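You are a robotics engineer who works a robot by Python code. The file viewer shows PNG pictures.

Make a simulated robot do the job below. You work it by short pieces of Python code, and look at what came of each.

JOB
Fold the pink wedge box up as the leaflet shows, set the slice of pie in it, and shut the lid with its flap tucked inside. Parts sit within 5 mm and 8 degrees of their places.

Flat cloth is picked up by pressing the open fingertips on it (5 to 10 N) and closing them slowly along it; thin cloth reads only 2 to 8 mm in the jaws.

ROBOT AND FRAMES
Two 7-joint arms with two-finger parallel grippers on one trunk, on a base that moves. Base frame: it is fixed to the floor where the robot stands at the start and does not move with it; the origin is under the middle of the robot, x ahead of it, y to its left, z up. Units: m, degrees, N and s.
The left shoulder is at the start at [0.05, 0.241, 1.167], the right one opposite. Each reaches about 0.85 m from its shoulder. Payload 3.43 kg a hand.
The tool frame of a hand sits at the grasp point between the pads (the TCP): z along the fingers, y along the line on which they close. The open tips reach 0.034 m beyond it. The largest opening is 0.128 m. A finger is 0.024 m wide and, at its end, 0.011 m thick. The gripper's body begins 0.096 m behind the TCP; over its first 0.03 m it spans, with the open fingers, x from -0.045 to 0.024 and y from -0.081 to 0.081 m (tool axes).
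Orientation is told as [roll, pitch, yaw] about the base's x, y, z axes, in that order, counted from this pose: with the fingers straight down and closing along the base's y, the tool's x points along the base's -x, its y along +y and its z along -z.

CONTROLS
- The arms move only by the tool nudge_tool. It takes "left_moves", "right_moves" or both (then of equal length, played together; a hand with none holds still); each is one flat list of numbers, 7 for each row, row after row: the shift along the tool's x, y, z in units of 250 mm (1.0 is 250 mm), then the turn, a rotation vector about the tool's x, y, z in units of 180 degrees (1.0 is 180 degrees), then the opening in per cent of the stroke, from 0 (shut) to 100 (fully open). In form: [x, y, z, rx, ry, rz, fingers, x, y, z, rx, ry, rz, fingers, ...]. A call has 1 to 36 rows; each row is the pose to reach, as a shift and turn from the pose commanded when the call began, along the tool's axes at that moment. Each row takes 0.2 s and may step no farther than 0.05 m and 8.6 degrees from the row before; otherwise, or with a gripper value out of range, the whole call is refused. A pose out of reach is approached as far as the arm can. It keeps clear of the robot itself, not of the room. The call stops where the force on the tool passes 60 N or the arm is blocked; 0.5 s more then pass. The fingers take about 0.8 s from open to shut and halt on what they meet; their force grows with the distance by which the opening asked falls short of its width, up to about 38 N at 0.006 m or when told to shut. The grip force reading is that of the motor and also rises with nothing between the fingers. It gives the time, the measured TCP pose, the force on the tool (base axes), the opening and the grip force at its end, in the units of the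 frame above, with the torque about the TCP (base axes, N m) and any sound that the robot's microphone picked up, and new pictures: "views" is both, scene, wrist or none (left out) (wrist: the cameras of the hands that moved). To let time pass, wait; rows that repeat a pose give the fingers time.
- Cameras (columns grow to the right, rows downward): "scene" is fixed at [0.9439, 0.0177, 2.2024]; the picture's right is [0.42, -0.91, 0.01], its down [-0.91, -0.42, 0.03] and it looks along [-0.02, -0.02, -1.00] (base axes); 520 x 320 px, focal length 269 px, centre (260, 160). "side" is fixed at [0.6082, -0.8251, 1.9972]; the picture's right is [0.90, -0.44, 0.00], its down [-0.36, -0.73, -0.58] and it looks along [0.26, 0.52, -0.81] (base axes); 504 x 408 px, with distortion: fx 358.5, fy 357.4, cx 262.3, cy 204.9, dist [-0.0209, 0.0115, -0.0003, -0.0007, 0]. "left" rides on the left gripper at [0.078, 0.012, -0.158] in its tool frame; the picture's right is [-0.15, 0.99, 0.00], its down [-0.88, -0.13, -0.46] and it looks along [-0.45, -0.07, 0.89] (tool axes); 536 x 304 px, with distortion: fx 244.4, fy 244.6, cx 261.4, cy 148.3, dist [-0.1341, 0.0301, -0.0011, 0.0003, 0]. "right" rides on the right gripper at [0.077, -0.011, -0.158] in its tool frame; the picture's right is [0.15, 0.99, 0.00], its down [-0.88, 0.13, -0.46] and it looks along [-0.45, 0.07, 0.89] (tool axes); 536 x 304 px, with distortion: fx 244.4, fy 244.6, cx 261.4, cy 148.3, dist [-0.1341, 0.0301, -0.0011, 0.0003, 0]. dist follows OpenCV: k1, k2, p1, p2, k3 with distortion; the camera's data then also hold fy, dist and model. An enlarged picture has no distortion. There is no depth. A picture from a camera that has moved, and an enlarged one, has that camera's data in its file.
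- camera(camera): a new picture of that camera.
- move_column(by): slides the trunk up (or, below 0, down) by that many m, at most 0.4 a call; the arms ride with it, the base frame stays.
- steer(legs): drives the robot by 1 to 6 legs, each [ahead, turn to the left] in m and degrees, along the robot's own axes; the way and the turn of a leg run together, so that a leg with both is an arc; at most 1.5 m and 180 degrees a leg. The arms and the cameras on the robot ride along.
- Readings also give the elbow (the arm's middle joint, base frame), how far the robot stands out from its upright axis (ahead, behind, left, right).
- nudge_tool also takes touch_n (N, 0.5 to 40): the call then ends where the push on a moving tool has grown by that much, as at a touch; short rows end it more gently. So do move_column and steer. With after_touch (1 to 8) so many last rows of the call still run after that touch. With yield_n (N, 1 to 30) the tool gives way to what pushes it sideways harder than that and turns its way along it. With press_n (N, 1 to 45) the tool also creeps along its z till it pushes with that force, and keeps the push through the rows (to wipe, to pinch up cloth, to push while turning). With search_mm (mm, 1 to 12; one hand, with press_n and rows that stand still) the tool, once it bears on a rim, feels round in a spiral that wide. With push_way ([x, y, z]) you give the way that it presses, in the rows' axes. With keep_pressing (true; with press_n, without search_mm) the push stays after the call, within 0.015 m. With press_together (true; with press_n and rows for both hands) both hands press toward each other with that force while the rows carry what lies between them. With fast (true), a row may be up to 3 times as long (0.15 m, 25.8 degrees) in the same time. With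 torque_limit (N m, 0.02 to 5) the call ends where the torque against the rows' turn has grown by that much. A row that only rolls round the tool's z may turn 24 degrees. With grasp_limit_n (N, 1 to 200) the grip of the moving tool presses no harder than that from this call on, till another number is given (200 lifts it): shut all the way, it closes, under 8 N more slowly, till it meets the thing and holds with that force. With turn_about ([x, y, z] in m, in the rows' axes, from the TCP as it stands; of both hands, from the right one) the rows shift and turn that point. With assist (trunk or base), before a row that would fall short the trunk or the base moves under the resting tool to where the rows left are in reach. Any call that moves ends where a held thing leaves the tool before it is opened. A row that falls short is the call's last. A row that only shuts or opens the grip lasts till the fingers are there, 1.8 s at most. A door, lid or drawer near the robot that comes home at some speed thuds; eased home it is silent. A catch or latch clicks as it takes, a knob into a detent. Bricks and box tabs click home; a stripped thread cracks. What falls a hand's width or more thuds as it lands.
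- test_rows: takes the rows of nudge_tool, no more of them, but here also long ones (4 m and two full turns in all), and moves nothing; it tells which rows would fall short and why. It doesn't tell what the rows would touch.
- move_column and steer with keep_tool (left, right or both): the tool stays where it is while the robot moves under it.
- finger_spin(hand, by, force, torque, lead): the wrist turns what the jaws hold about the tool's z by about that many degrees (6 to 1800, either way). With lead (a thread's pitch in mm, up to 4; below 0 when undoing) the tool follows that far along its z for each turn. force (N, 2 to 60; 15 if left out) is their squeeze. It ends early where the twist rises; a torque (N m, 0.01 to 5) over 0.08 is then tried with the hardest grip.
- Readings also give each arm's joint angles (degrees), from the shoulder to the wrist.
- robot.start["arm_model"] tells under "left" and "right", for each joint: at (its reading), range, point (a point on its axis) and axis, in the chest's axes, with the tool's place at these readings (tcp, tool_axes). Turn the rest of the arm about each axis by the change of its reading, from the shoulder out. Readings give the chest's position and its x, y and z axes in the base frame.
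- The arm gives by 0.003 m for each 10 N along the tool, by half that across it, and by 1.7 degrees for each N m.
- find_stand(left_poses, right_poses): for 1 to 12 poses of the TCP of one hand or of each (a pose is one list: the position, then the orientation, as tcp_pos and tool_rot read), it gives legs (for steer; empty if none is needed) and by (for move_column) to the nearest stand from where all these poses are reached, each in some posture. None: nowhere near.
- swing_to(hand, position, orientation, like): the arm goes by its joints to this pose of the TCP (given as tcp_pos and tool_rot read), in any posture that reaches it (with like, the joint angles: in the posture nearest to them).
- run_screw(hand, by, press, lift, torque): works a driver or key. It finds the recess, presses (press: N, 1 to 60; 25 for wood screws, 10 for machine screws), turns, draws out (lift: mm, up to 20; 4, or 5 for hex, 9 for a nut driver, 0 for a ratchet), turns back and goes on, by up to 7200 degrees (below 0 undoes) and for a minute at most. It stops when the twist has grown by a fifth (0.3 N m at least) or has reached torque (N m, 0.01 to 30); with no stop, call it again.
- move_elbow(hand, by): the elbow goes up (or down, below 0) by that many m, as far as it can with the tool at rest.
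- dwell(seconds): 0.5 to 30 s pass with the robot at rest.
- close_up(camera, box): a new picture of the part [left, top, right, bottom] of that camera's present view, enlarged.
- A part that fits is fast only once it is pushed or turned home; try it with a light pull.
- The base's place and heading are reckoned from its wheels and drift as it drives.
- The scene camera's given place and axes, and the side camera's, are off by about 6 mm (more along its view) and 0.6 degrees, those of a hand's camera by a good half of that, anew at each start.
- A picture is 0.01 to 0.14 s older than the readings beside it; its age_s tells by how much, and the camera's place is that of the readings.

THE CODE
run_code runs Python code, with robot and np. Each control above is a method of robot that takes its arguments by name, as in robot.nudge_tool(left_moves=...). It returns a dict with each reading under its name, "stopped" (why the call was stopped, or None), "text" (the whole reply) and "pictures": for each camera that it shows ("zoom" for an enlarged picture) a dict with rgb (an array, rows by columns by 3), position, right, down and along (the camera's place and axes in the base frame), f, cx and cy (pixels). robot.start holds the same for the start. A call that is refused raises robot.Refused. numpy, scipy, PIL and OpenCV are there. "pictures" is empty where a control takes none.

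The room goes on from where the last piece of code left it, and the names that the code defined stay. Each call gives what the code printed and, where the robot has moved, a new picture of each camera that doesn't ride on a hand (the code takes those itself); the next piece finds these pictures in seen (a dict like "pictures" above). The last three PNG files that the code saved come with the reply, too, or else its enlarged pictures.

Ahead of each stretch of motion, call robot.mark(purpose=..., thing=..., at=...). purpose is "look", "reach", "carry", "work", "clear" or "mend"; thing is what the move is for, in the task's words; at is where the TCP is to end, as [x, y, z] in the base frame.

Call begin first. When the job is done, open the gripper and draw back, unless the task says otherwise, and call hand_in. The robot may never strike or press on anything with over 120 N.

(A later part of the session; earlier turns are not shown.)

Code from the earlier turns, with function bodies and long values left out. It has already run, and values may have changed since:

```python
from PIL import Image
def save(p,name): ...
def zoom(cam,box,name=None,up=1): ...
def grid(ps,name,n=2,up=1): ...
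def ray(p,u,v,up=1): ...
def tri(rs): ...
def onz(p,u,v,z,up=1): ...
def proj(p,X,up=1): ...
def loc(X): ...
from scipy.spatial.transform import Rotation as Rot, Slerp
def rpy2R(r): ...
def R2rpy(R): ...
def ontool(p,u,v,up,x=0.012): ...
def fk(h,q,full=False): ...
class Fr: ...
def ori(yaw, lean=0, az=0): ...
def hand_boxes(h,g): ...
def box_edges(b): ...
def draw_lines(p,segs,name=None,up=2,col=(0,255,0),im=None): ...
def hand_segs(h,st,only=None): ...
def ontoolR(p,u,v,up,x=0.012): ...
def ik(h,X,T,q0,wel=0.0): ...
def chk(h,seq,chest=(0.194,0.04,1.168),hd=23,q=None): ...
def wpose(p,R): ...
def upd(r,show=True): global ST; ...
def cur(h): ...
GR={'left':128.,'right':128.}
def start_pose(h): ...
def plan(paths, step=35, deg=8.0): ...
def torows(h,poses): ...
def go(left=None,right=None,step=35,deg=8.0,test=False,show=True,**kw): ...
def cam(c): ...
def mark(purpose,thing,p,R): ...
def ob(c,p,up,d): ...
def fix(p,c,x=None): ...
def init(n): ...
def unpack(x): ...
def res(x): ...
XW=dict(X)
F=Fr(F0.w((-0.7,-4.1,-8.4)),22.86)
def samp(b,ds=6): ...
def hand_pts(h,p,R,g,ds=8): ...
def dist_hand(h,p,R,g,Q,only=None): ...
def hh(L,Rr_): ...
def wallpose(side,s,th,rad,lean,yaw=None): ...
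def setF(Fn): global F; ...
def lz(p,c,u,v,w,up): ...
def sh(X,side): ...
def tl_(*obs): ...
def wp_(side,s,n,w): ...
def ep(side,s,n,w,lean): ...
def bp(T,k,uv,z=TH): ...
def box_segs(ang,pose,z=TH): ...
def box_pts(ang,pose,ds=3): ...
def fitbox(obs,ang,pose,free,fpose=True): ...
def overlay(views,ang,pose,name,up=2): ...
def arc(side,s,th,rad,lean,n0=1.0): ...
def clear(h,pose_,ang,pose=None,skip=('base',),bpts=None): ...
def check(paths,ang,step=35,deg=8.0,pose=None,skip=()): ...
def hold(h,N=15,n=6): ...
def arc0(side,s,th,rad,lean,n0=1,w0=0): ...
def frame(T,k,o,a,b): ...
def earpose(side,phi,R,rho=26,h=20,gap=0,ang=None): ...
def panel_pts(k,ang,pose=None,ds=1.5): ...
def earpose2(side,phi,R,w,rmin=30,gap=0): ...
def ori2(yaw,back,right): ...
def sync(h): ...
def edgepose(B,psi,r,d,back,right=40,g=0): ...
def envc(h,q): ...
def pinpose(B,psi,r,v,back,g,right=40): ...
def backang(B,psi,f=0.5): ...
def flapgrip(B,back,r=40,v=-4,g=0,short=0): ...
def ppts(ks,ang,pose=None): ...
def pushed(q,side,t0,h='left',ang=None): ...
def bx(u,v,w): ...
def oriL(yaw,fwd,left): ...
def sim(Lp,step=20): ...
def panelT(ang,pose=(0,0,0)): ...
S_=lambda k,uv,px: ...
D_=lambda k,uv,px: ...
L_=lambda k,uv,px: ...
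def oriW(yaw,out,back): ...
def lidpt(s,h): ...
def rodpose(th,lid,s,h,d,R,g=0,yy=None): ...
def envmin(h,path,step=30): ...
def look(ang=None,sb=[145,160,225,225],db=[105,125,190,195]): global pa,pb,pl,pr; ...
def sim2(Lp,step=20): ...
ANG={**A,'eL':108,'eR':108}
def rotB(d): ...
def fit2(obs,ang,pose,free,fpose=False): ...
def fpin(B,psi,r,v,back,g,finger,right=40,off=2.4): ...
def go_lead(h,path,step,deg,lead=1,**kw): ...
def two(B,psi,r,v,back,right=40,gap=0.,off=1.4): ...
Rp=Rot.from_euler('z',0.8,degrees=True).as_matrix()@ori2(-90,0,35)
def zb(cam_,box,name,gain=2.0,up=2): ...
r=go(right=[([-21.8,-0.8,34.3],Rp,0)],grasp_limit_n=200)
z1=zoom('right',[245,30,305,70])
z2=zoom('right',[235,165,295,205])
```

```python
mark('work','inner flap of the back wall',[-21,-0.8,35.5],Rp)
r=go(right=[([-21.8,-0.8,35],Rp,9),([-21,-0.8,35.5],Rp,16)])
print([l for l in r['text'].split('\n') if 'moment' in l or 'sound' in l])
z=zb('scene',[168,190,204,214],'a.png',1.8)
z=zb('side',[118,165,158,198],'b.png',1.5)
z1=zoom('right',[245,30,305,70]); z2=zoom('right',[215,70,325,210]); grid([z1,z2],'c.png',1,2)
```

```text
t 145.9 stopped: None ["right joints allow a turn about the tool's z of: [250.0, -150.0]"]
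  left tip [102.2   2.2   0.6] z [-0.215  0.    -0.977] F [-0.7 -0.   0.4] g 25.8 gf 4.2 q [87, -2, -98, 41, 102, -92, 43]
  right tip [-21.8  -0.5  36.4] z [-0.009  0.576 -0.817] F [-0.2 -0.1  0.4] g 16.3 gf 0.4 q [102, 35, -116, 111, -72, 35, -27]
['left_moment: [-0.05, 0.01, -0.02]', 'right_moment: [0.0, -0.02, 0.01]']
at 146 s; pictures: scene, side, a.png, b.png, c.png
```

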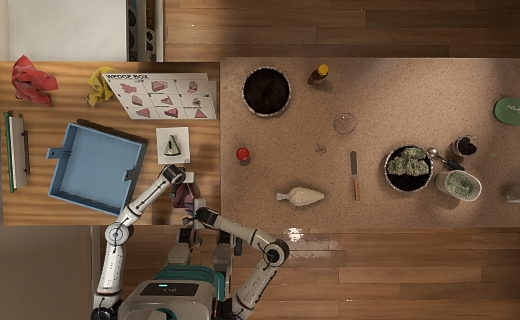

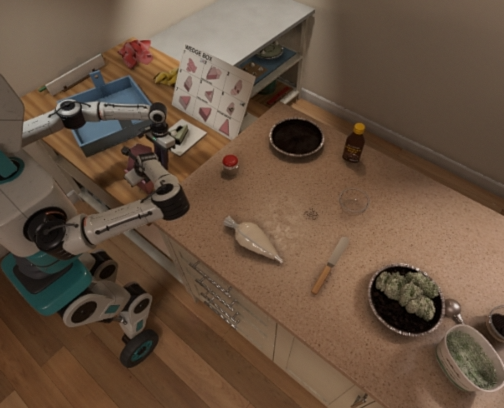

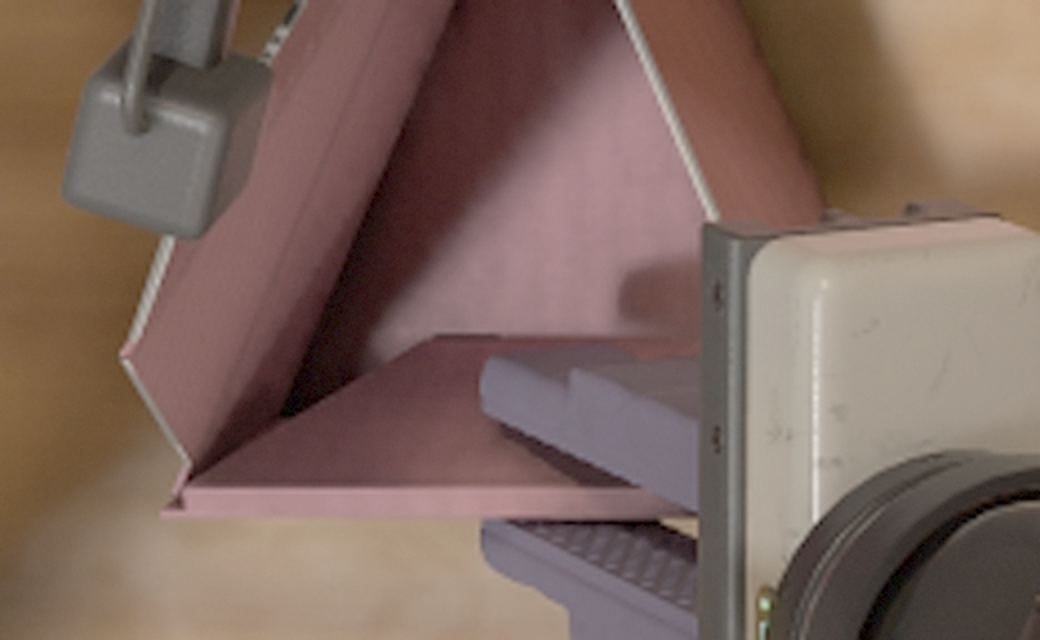

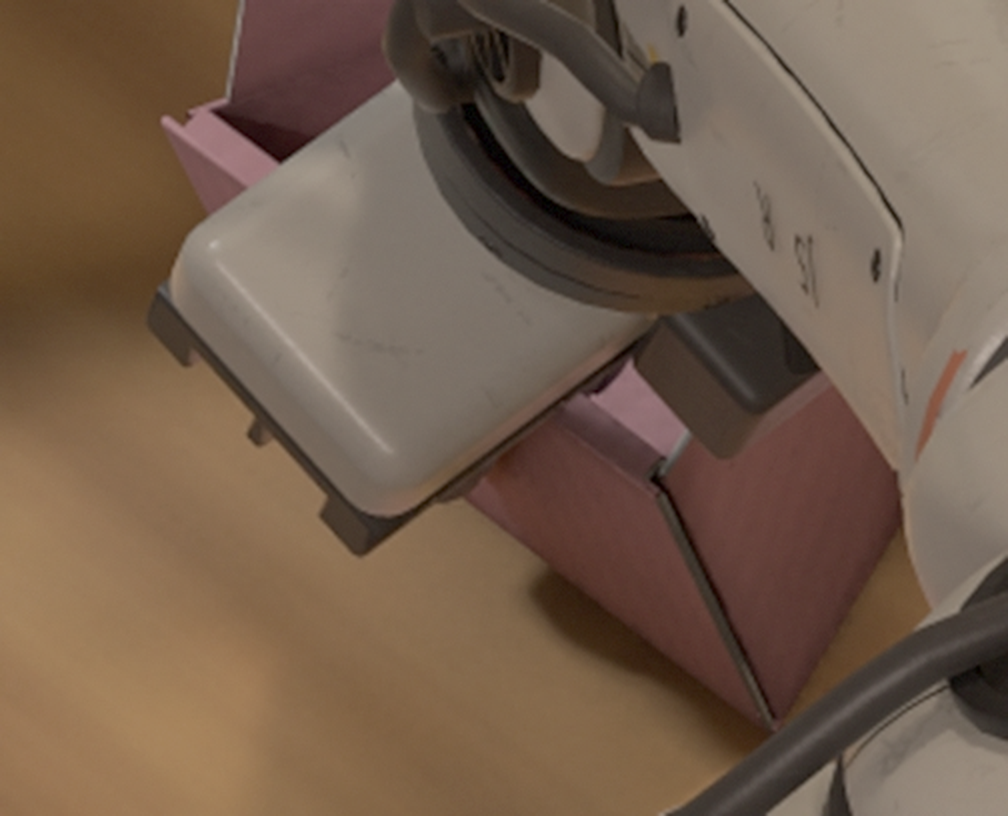

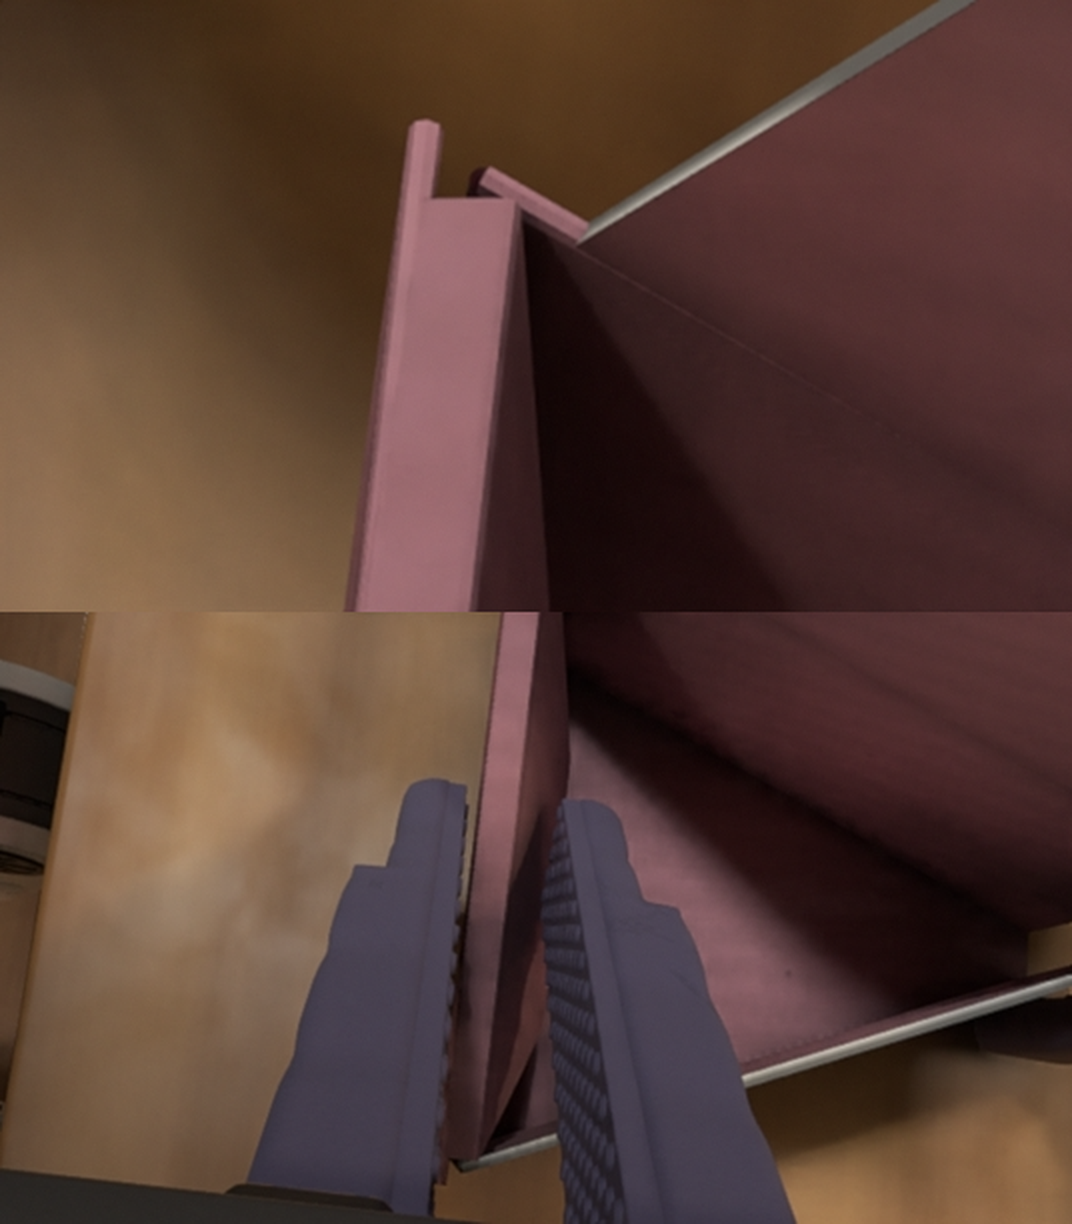

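```python
z=zb('scene',[100,68,165,108],'a.png',1.0)
z=zb('side',[170,38,240,95],'b.png',1.0)
z=zb('side',[195,72,232,104],'c.png',1.0)
```

```text
at 146 s; pictures: a.png, b.png, c.png
```

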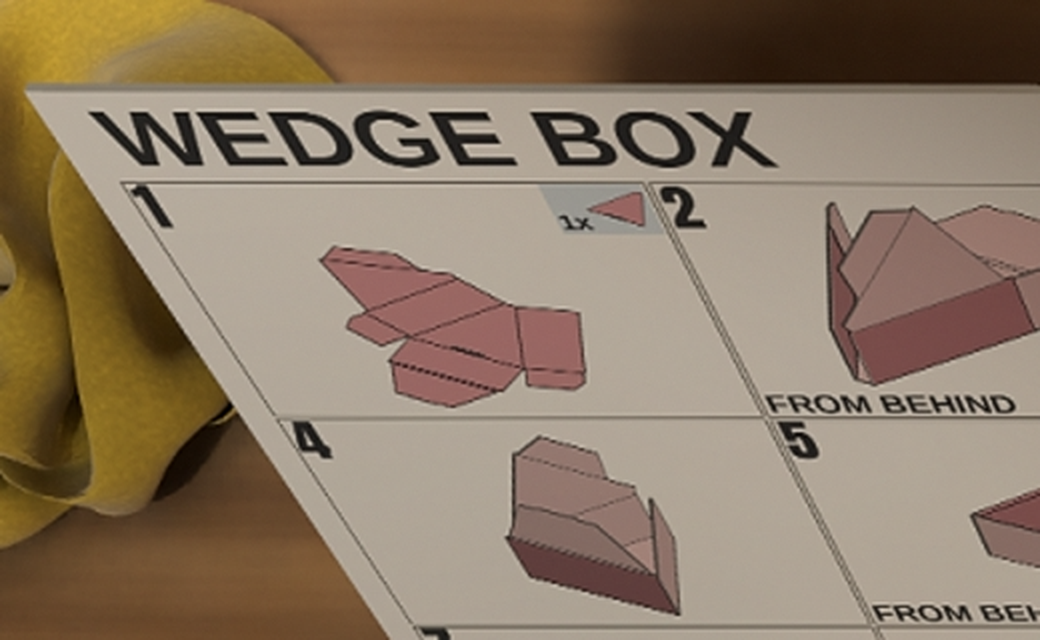

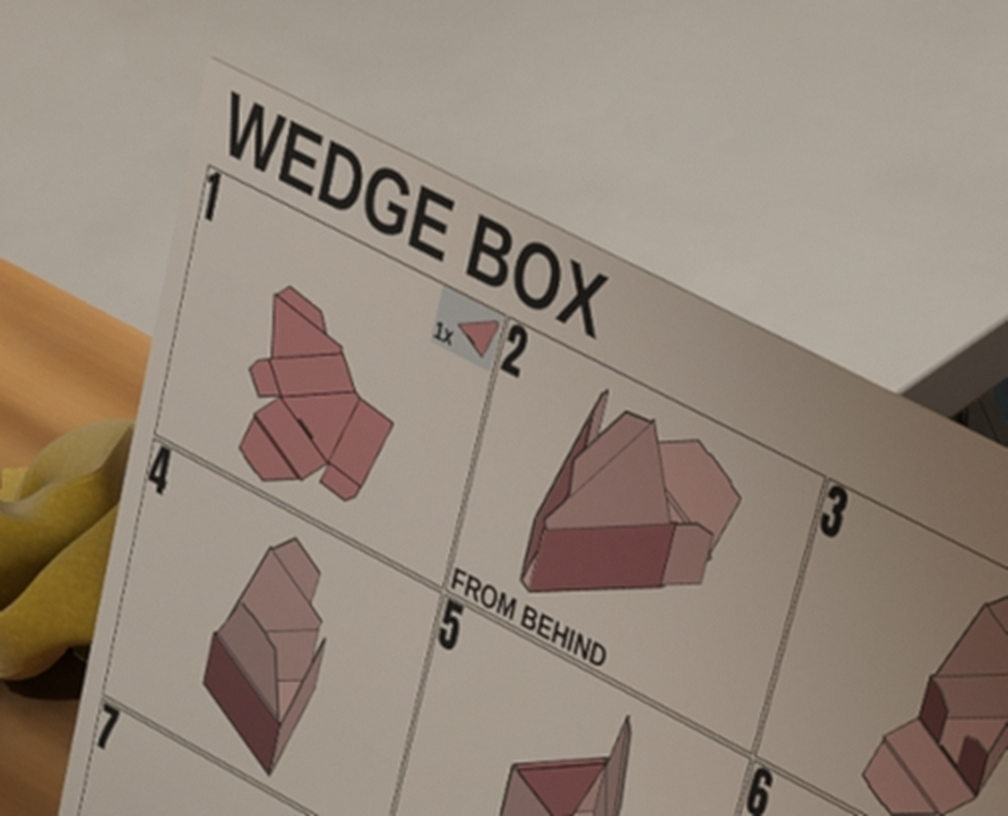

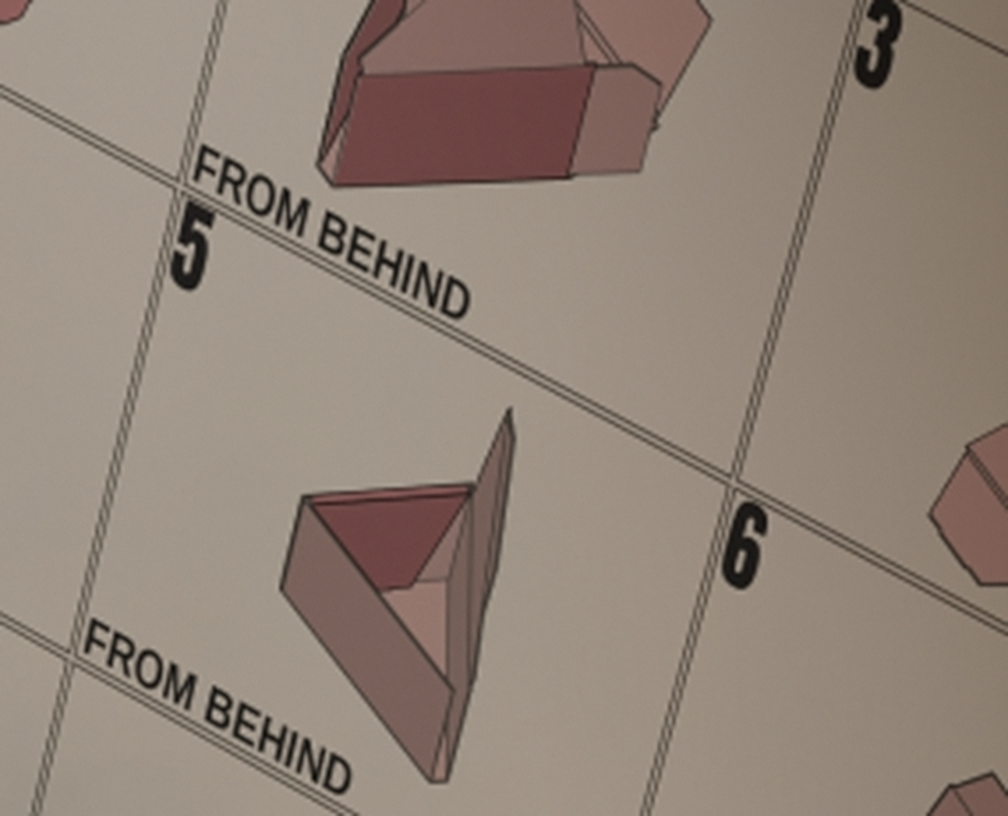

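```python
Rq=Rot.from_euler('z',1.3,degrees=True).as_matrix()@ori2(-90,-2,32)
S7=[([-22,2,29],Rq,12),([-22.3,3,24],Rq,7),([-22.4,3,22],Rq,0),([-22.5,3,20],Rq,0),([-22.6,3,18],Rq,0),([-22.7,3,16],Rq,0),([-22.8,3,14],Rq,0),([-22.9,3,12],Rq,0)]
for q in S7[::3]: print(dist_hand('right',np.array(q[0]),q[1],8,ppts(['R'],ANG)),hh((*cur('left'),27),q))
mark('mend','inner flap of the back wall',S7[-1][0],Rq)
r=go(right=S7,grasp_limit_n=9,step=5)
print([l for l in r['text'].split('\n') if 'moment' in l or 'sound' in l])
def look2():
    zb('scene',[168,190,204,214],'a.png',1.8); zb('side',[118,165,158,198],'b.png',1.5)
    z1=zoom('right',[245,20,305,60]); z2=zoom('right',[215,70,325,210]); grid([z1,z2],'c.png',1,2)
look2()
```

```text
(13.4, 'finp') (49.7, 'body', 'body')
(9.8, 'finp') (49.6, 'cam', 'cam')
(6.8, 'finp') (48.6, 'cam', 'cam')
t 148.2 stopped: None ["right joints allow a turn about the tool's z of: [250.0, -150.0]", 'heard: click']
  left tip [104.6   2.2   1.1] z [-0.205  0.002 -0.979] F [ 3.5  1.6 -0.6] g 25.6 gf 3.9 q [87, -2, -98, 41, 102, -91, 43]
  right tip [-22.4   3.6  21.2] z [-0.022  0.536 -0.844] F [-4.5 -1.5 17.7] g 6.4 gf 15.5 q [101, 31, -117, 109, -72, 37, -25]
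['left_moment: [0.08, -0.13, -0.02]', 'right_moment: [0.01, -0.42, -0.2]']
at 148 s; pictures: scene, side, a.png, b.png, c.png
```

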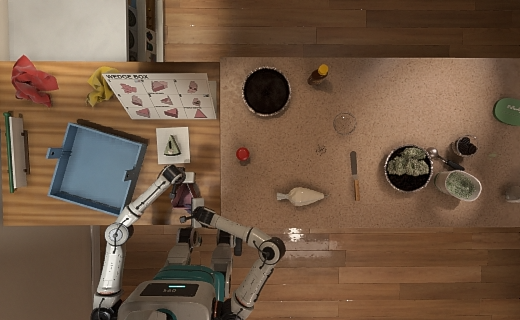

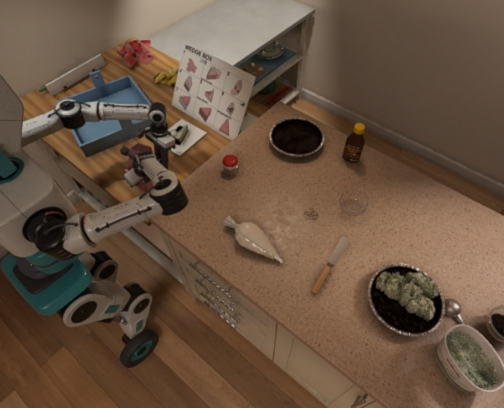

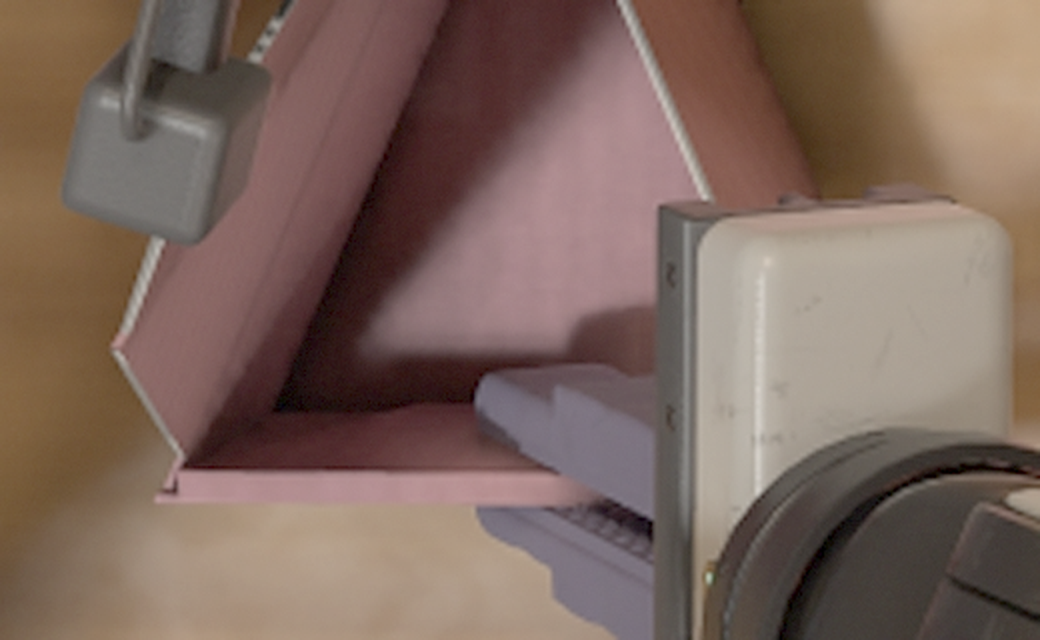

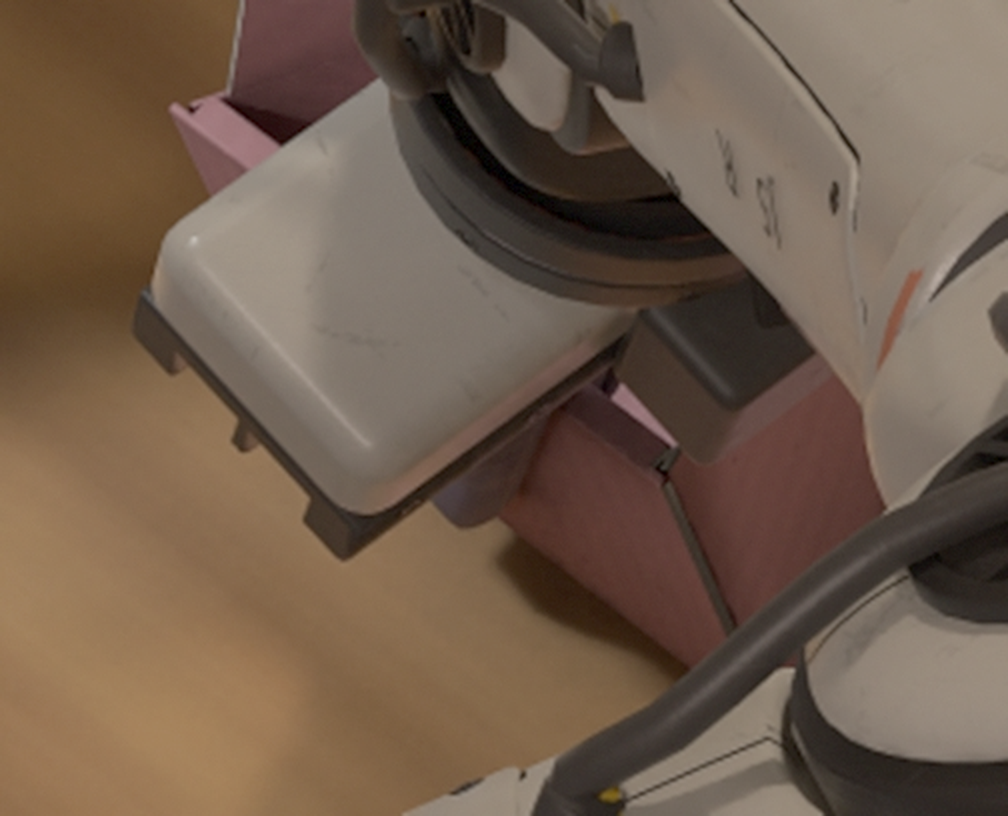

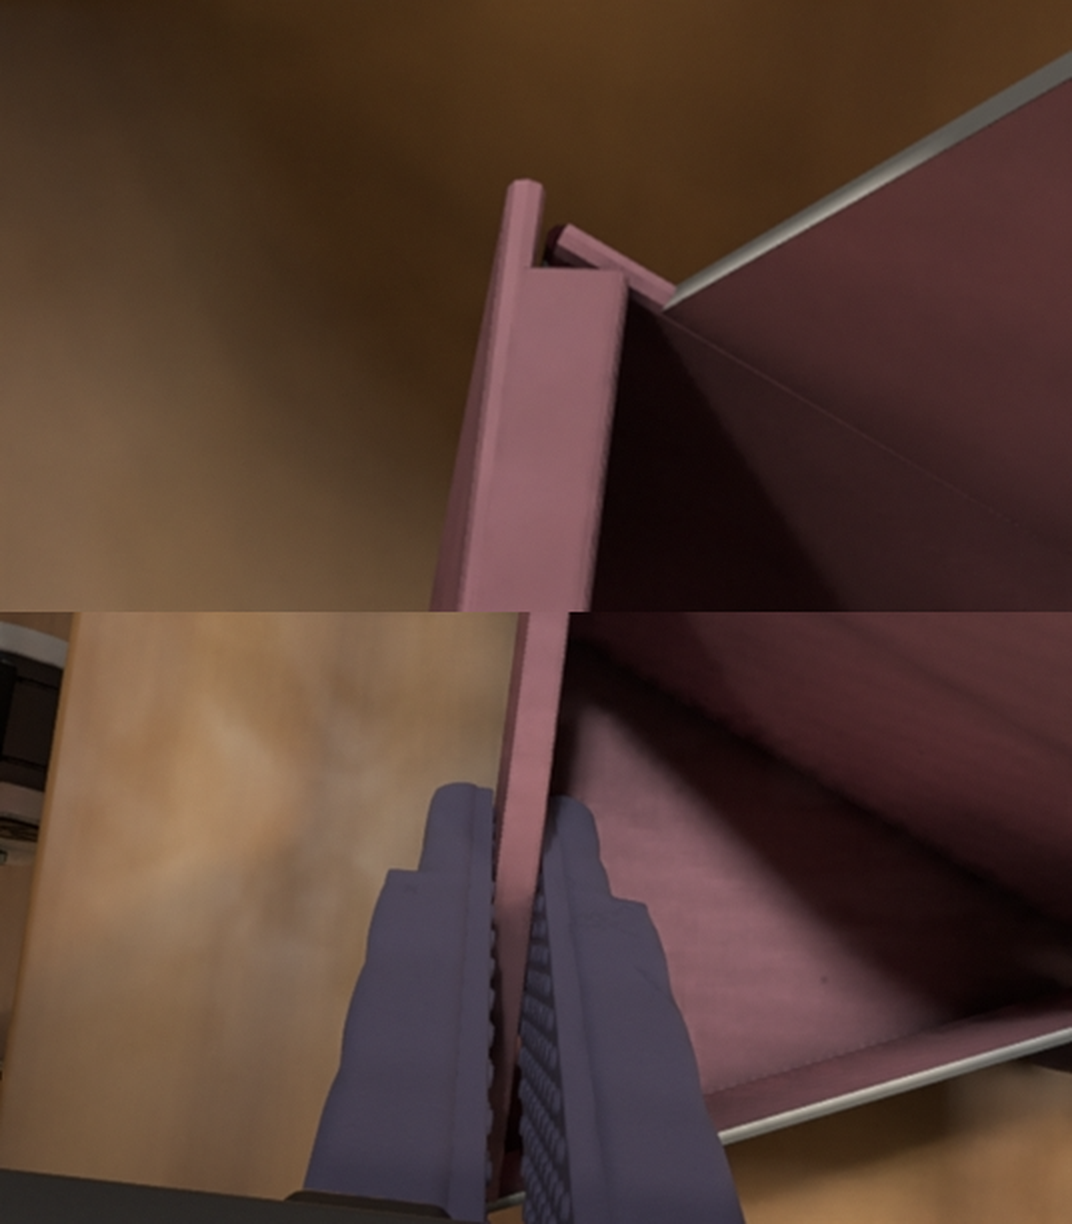

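```python
mark('clear','inner flap of the back wall',[-22.5,2,25],Rq)
r=go(right=[([-22.6,3,18],Rq,10),([-22.5,2,25],Rq,20)],grasp_limit_n=200)
look2()
```

```text
t 149.1 stopped: None ["right joints allow a turn about the tool's z of: [250.0, -150.0]"]
  left tip [102.3   2.    1.2] z [-0.213  0.    -0.977] F [-0.3 -1.2 -0.2] g 25.7 gf 3.4 q [87, -2, -98, 41, 102, -92, 43]
  right tip [-23.2   2.5  26.1] z [-0.042  0.528 -0.848] F [ 0.6  0.6 -0.1] g 20.3 gf 0.1 q [101, 31, -116, 108, -70, 39, -27]
at 149 s; pictures: scene, side, a.png, b.png, c.png
```

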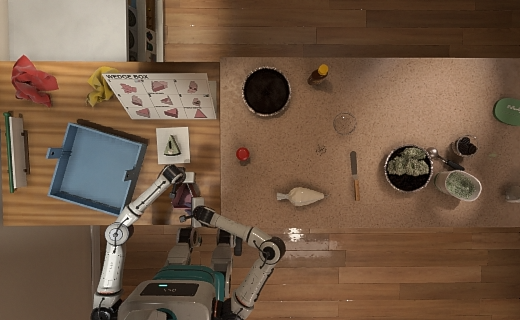

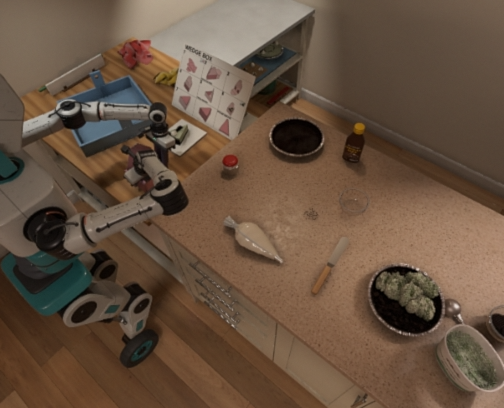

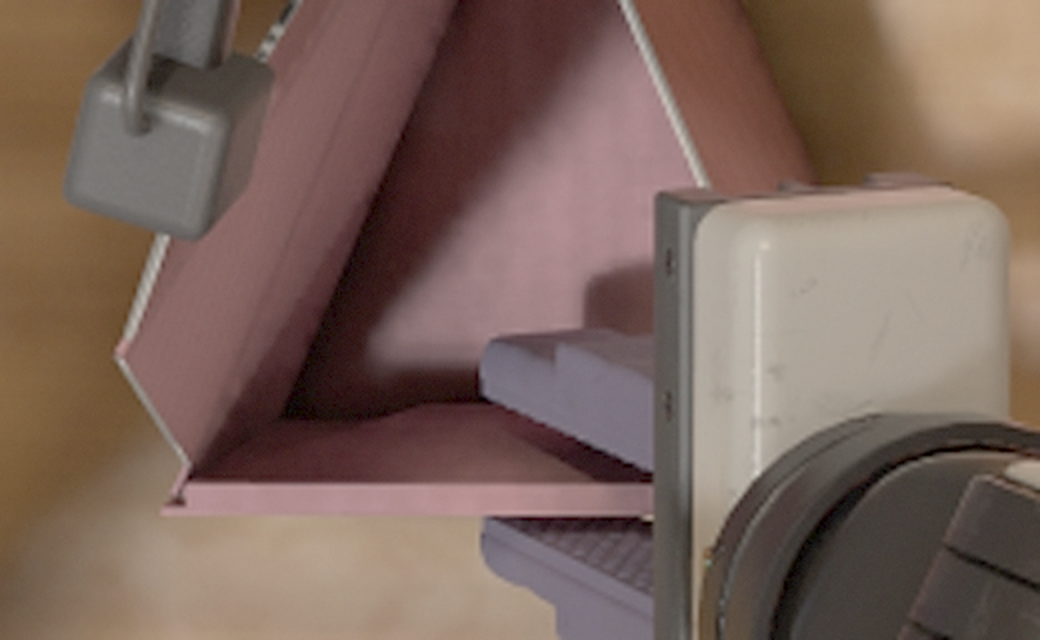

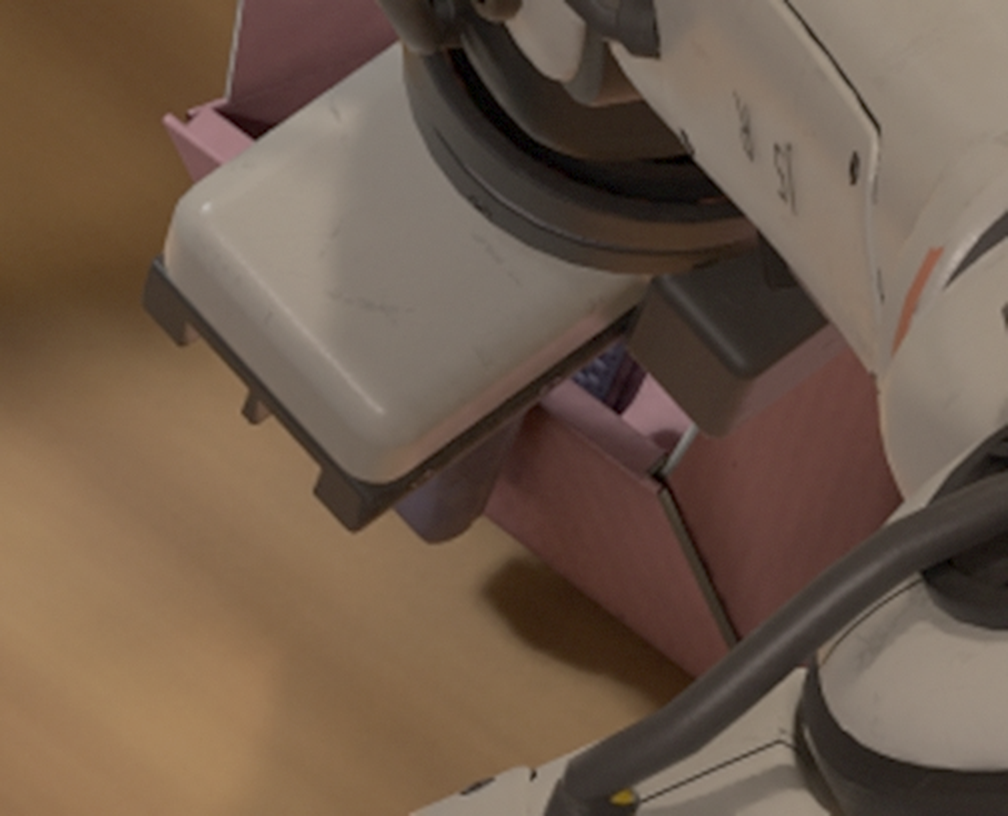

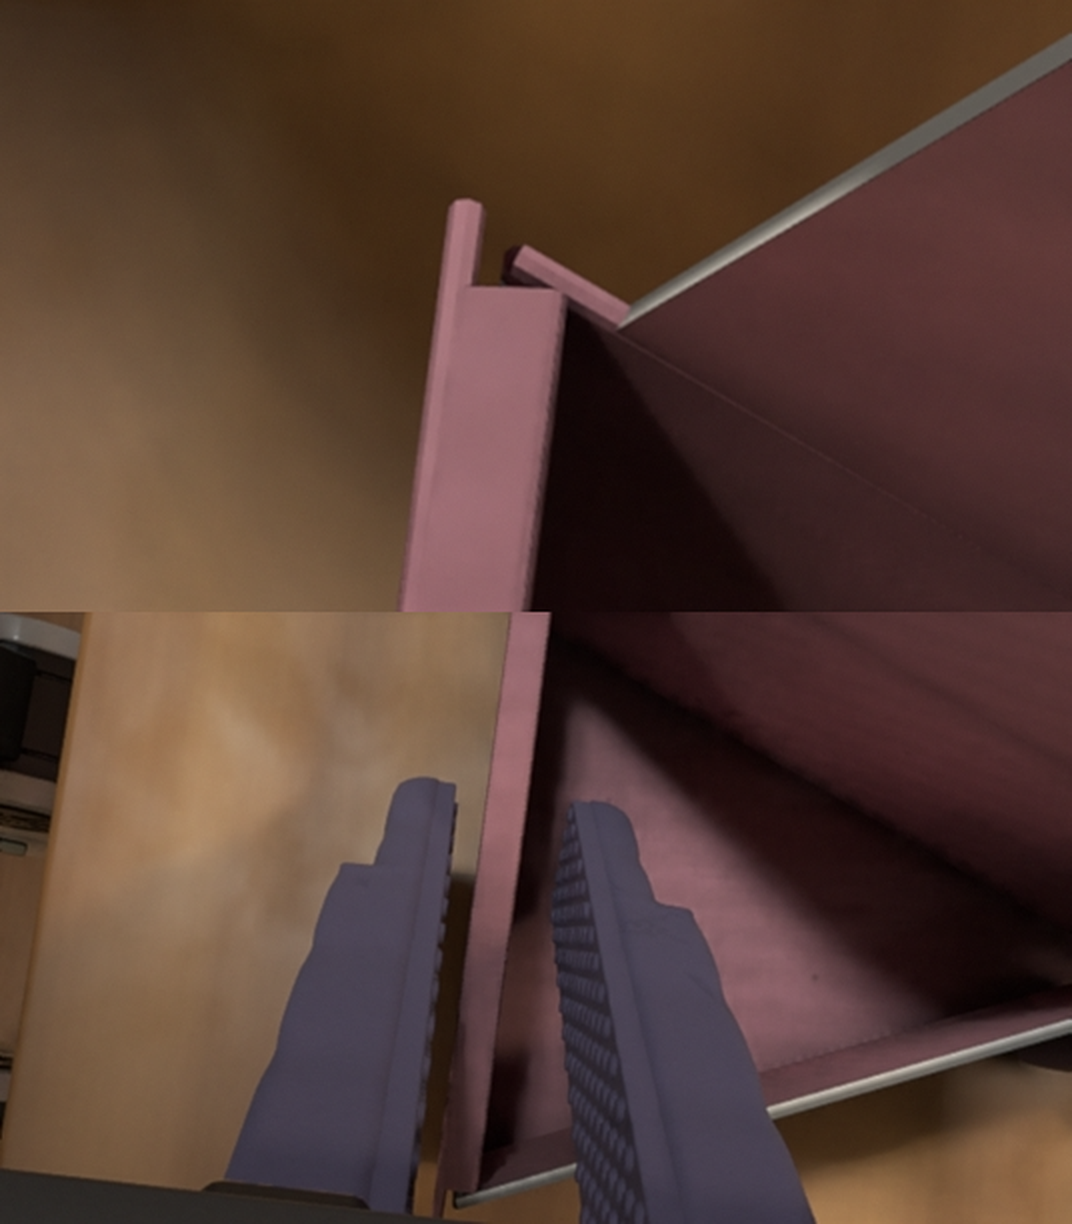

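```python
pL,RL_=cur('left'); pR,RR_=cur('right')
Lq=[(None,None,40),(pL+[9,0,10],oriL(0,11,0),52),(pL+[24,2,28],oriL(0,8,0),62)]
Rq_=[(None,None,22),(pR-Rq[:,2]*35,Rq,24),(pR-Rq[:,2]*75+[0,-8,0],Rq,24)]
go(left=Lq,right=Rq_,test=True)
print([hh(a,b) for a,b in zip(Lq[1:],Rq_[1:])])
mark('clear','folded box',Lq[-1][0],Lq[-1][1])
r=go(left=Lq,right=Rq_,step=20,grasp_limit_n=200)
POSE=(-24,0.3,1.0); ANG.update(R=90,L=90,B=88,strip=78,**{'in':100})
look(ANG)
```

```text
5 rows: every row is in reach
[(58.9, 'body', 'body'), (71.3, 'body', 'body')]
t 151.2 stopped: None ["left joints allow a turn about the tool's z of: [210.0, -130.0]", "right joints allow a turn about the tool's z of: [240.0, -140.0]"]
  left tip [128.1   3.8  30.2] z [-0.139  0.002 -0.99 ] F [0.4 1.  0.4] g 61.8 gf 0.1 q [90, -3, -97, 40, 100, -91, 42]
  right tip [-18.5 -46.1  90.2] z [-0.042  0.528 -0.848] F [-0.1 -0.4  0.1] g 24.4 gf 0.2 q [107, 41, -112, 112, -62, 49, -33]
at 151 s; pictures: scene, side, a.png, b.png
```

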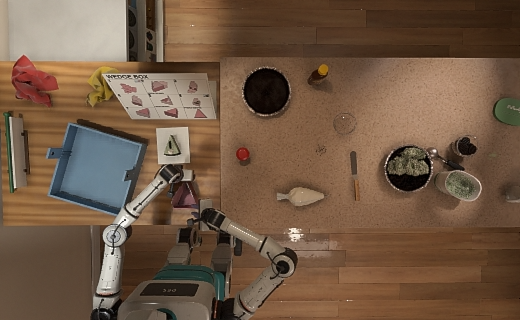

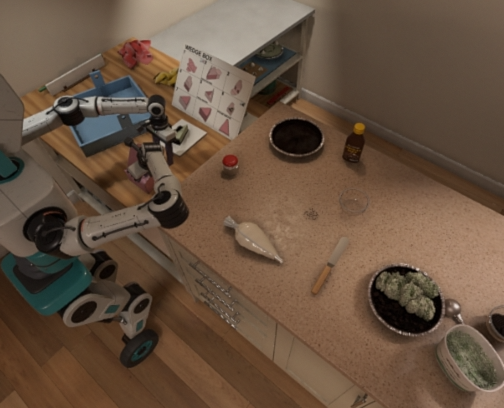

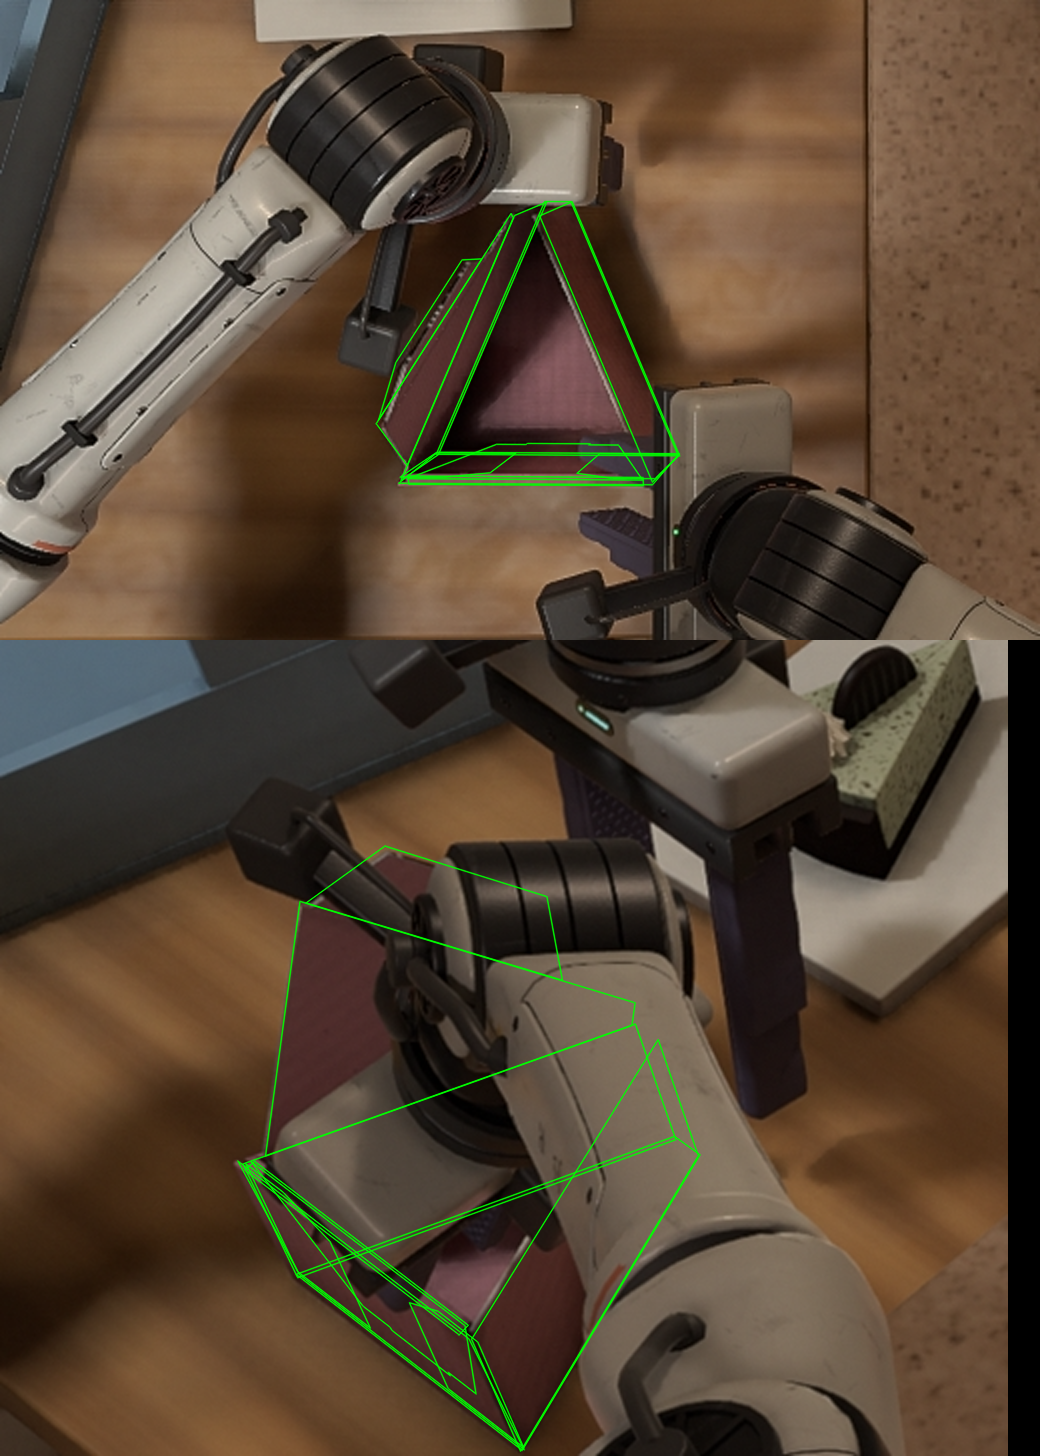

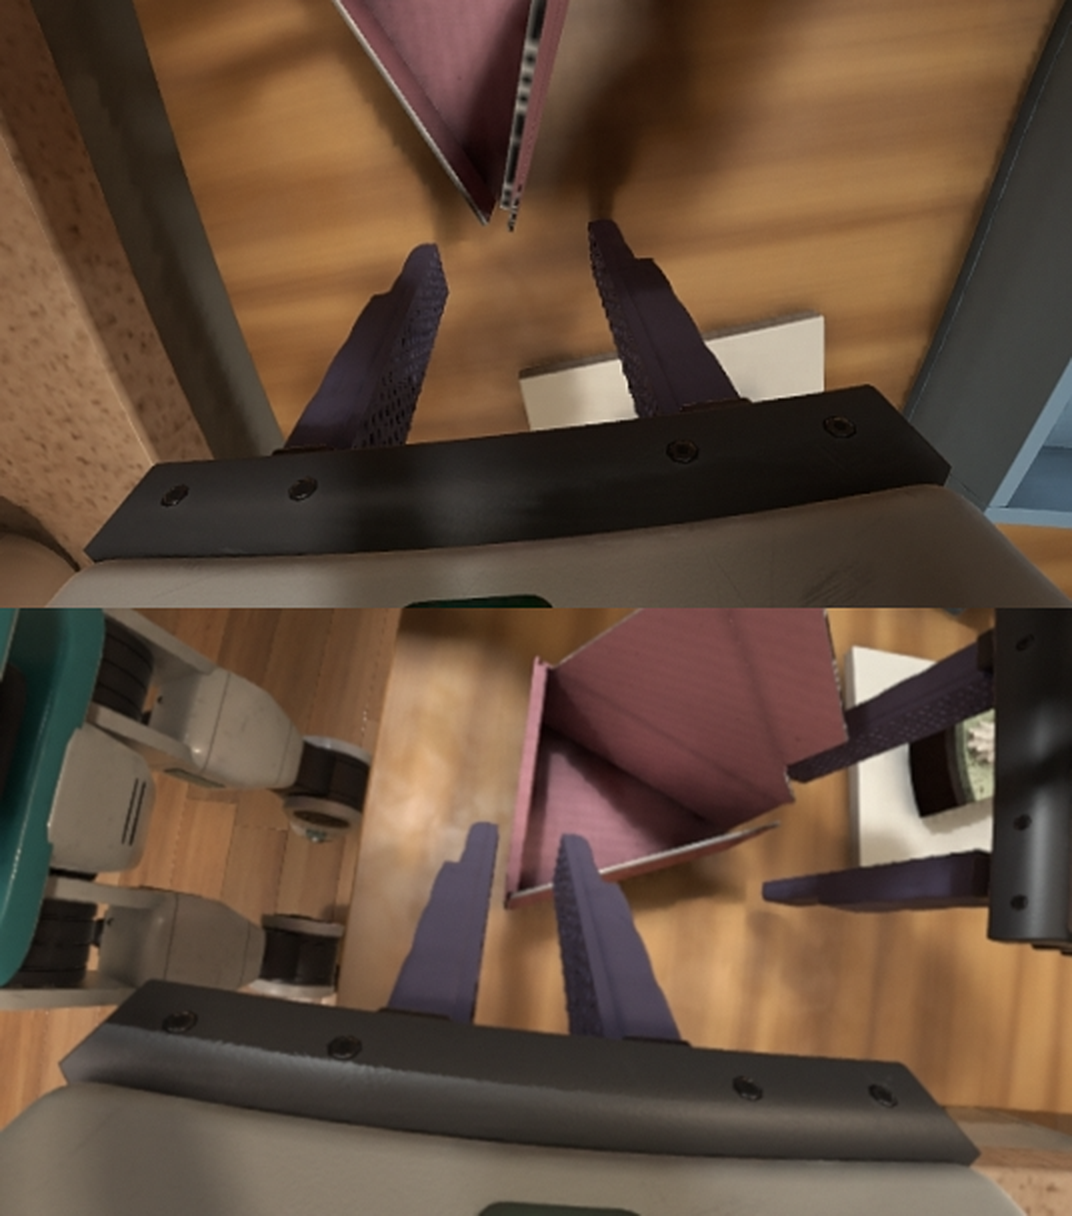

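```python
ps1=zoom('scene',[152,127,196,165]); ps2=zoom('side',[156,116,200,152])
ims=[np.asarray(Image.fromarray(np.asarray(p['rgb']).astype(np.uint8)).resize((p['rgb'].shape[1]*2,p['rgb'].shape[0]*2),Image.LANCZOS)) for p in(ps1,ps2)]
w=max(i.shape[1] for i in ims); Image.fromarray(np.vstack([np.pad(i,((0,0),(0,w-i.shape[1]),(0,0))) for i in ims])).save('a.png')
z6a=zb('scene',[180,90,214,108],'b.png',1.2); z6b=zb('side',[218,88,248,118],'c.png',1.2)
print({k:F.l(v).round(1) for k,v in XW.items() if k[0]=='P'})
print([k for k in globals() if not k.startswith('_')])
```

```text
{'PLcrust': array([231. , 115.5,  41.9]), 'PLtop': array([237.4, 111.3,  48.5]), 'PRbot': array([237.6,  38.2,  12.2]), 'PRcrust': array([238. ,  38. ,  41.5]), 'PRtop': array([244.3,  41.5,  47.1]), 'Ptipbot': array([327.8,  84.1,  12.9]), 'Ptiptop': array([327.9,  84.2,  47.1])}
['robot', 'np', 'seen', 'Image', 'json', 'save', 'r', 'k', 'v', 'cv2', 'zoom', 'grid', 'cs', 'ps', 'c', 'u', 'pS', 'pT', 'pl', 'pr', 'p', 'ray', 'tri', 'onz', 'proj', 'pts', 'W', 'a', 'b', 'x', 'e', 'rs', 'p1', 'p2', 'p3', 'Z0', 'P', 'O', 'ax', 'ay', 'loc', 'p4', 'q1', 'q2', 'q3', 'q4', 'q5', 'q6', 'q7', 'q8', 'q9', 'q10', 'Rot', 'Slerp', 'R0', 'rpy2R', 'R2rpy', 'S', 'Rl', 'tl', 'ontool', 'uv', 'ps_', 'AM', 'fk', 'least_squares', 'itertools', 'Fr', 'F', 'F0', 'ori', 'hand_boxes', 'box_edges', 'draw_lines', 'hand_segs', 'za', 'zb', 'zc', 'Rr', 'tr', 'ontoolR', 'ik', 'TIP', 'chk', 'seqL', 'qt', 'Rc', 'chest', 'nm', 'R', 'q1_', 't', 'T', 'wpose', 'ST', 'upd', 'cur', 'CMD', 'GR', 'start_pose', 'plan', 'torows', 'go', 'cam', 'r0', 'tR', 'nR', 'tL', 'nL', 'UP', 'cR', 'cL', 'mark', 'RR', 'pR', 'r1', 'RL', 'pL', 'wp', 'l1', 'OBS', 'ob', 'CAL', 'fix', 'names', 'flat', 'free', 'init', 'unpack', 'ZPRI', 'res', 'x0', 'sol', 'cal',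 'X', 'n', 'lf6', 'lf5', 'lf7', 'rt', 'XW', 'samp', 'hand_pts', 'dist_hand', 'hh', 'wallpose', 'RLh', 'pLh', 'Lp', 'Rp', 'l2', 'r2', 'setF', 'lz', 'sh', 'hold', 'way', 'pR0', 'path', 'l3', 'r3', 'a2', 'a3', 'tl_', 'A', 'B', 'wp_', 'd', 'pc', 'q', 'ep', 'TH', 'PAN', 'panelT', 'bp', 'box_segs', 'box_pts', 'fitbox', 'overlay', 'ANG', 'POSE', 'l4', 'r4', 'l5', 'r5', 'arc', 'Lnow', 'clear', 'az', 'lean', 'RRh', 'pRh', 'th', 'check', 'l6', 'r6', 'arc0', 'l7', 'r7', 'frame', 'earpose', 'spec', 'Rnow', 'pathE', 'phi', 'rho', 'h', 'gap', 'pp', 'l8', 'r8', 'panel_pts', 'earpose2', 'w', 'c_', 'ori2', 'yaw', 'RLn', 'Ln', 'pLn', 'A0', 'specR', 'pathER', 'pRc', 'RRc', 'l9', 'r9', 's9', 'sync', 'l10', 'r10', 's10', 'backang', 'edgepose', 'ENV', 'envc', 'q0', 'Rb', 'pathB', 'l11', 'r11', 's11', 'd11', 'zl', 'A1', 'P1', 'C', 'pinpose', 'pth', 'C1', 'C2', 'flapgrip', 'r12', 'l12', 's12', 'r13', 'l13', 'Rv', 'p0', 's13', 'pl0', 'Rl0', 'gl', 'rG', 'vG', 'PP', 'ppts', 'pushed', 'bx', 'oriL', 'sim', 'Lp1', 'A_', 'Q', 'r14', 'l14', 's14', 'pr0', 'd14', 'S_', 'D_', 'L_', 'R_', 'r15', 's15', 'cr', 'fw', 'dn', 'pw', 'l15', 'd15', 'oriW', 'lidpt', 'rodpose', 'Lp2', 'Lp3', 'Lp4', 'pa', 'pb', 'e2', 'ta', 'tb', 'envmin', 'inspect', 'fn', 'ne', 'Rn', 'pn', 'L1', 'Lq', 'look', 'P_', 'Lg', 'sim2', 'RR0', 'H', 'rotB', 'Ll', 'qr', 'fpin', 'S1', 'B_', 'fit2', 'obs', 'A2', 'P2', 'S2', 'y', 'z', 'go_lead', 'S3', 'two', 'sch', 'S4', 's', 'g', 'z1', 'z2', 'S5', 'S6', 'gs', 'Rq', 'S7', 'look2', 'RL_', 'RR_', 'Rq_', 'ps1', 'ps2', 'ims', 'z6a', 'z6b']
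at 151 s; pictures: a.png, b.png, c.png
```

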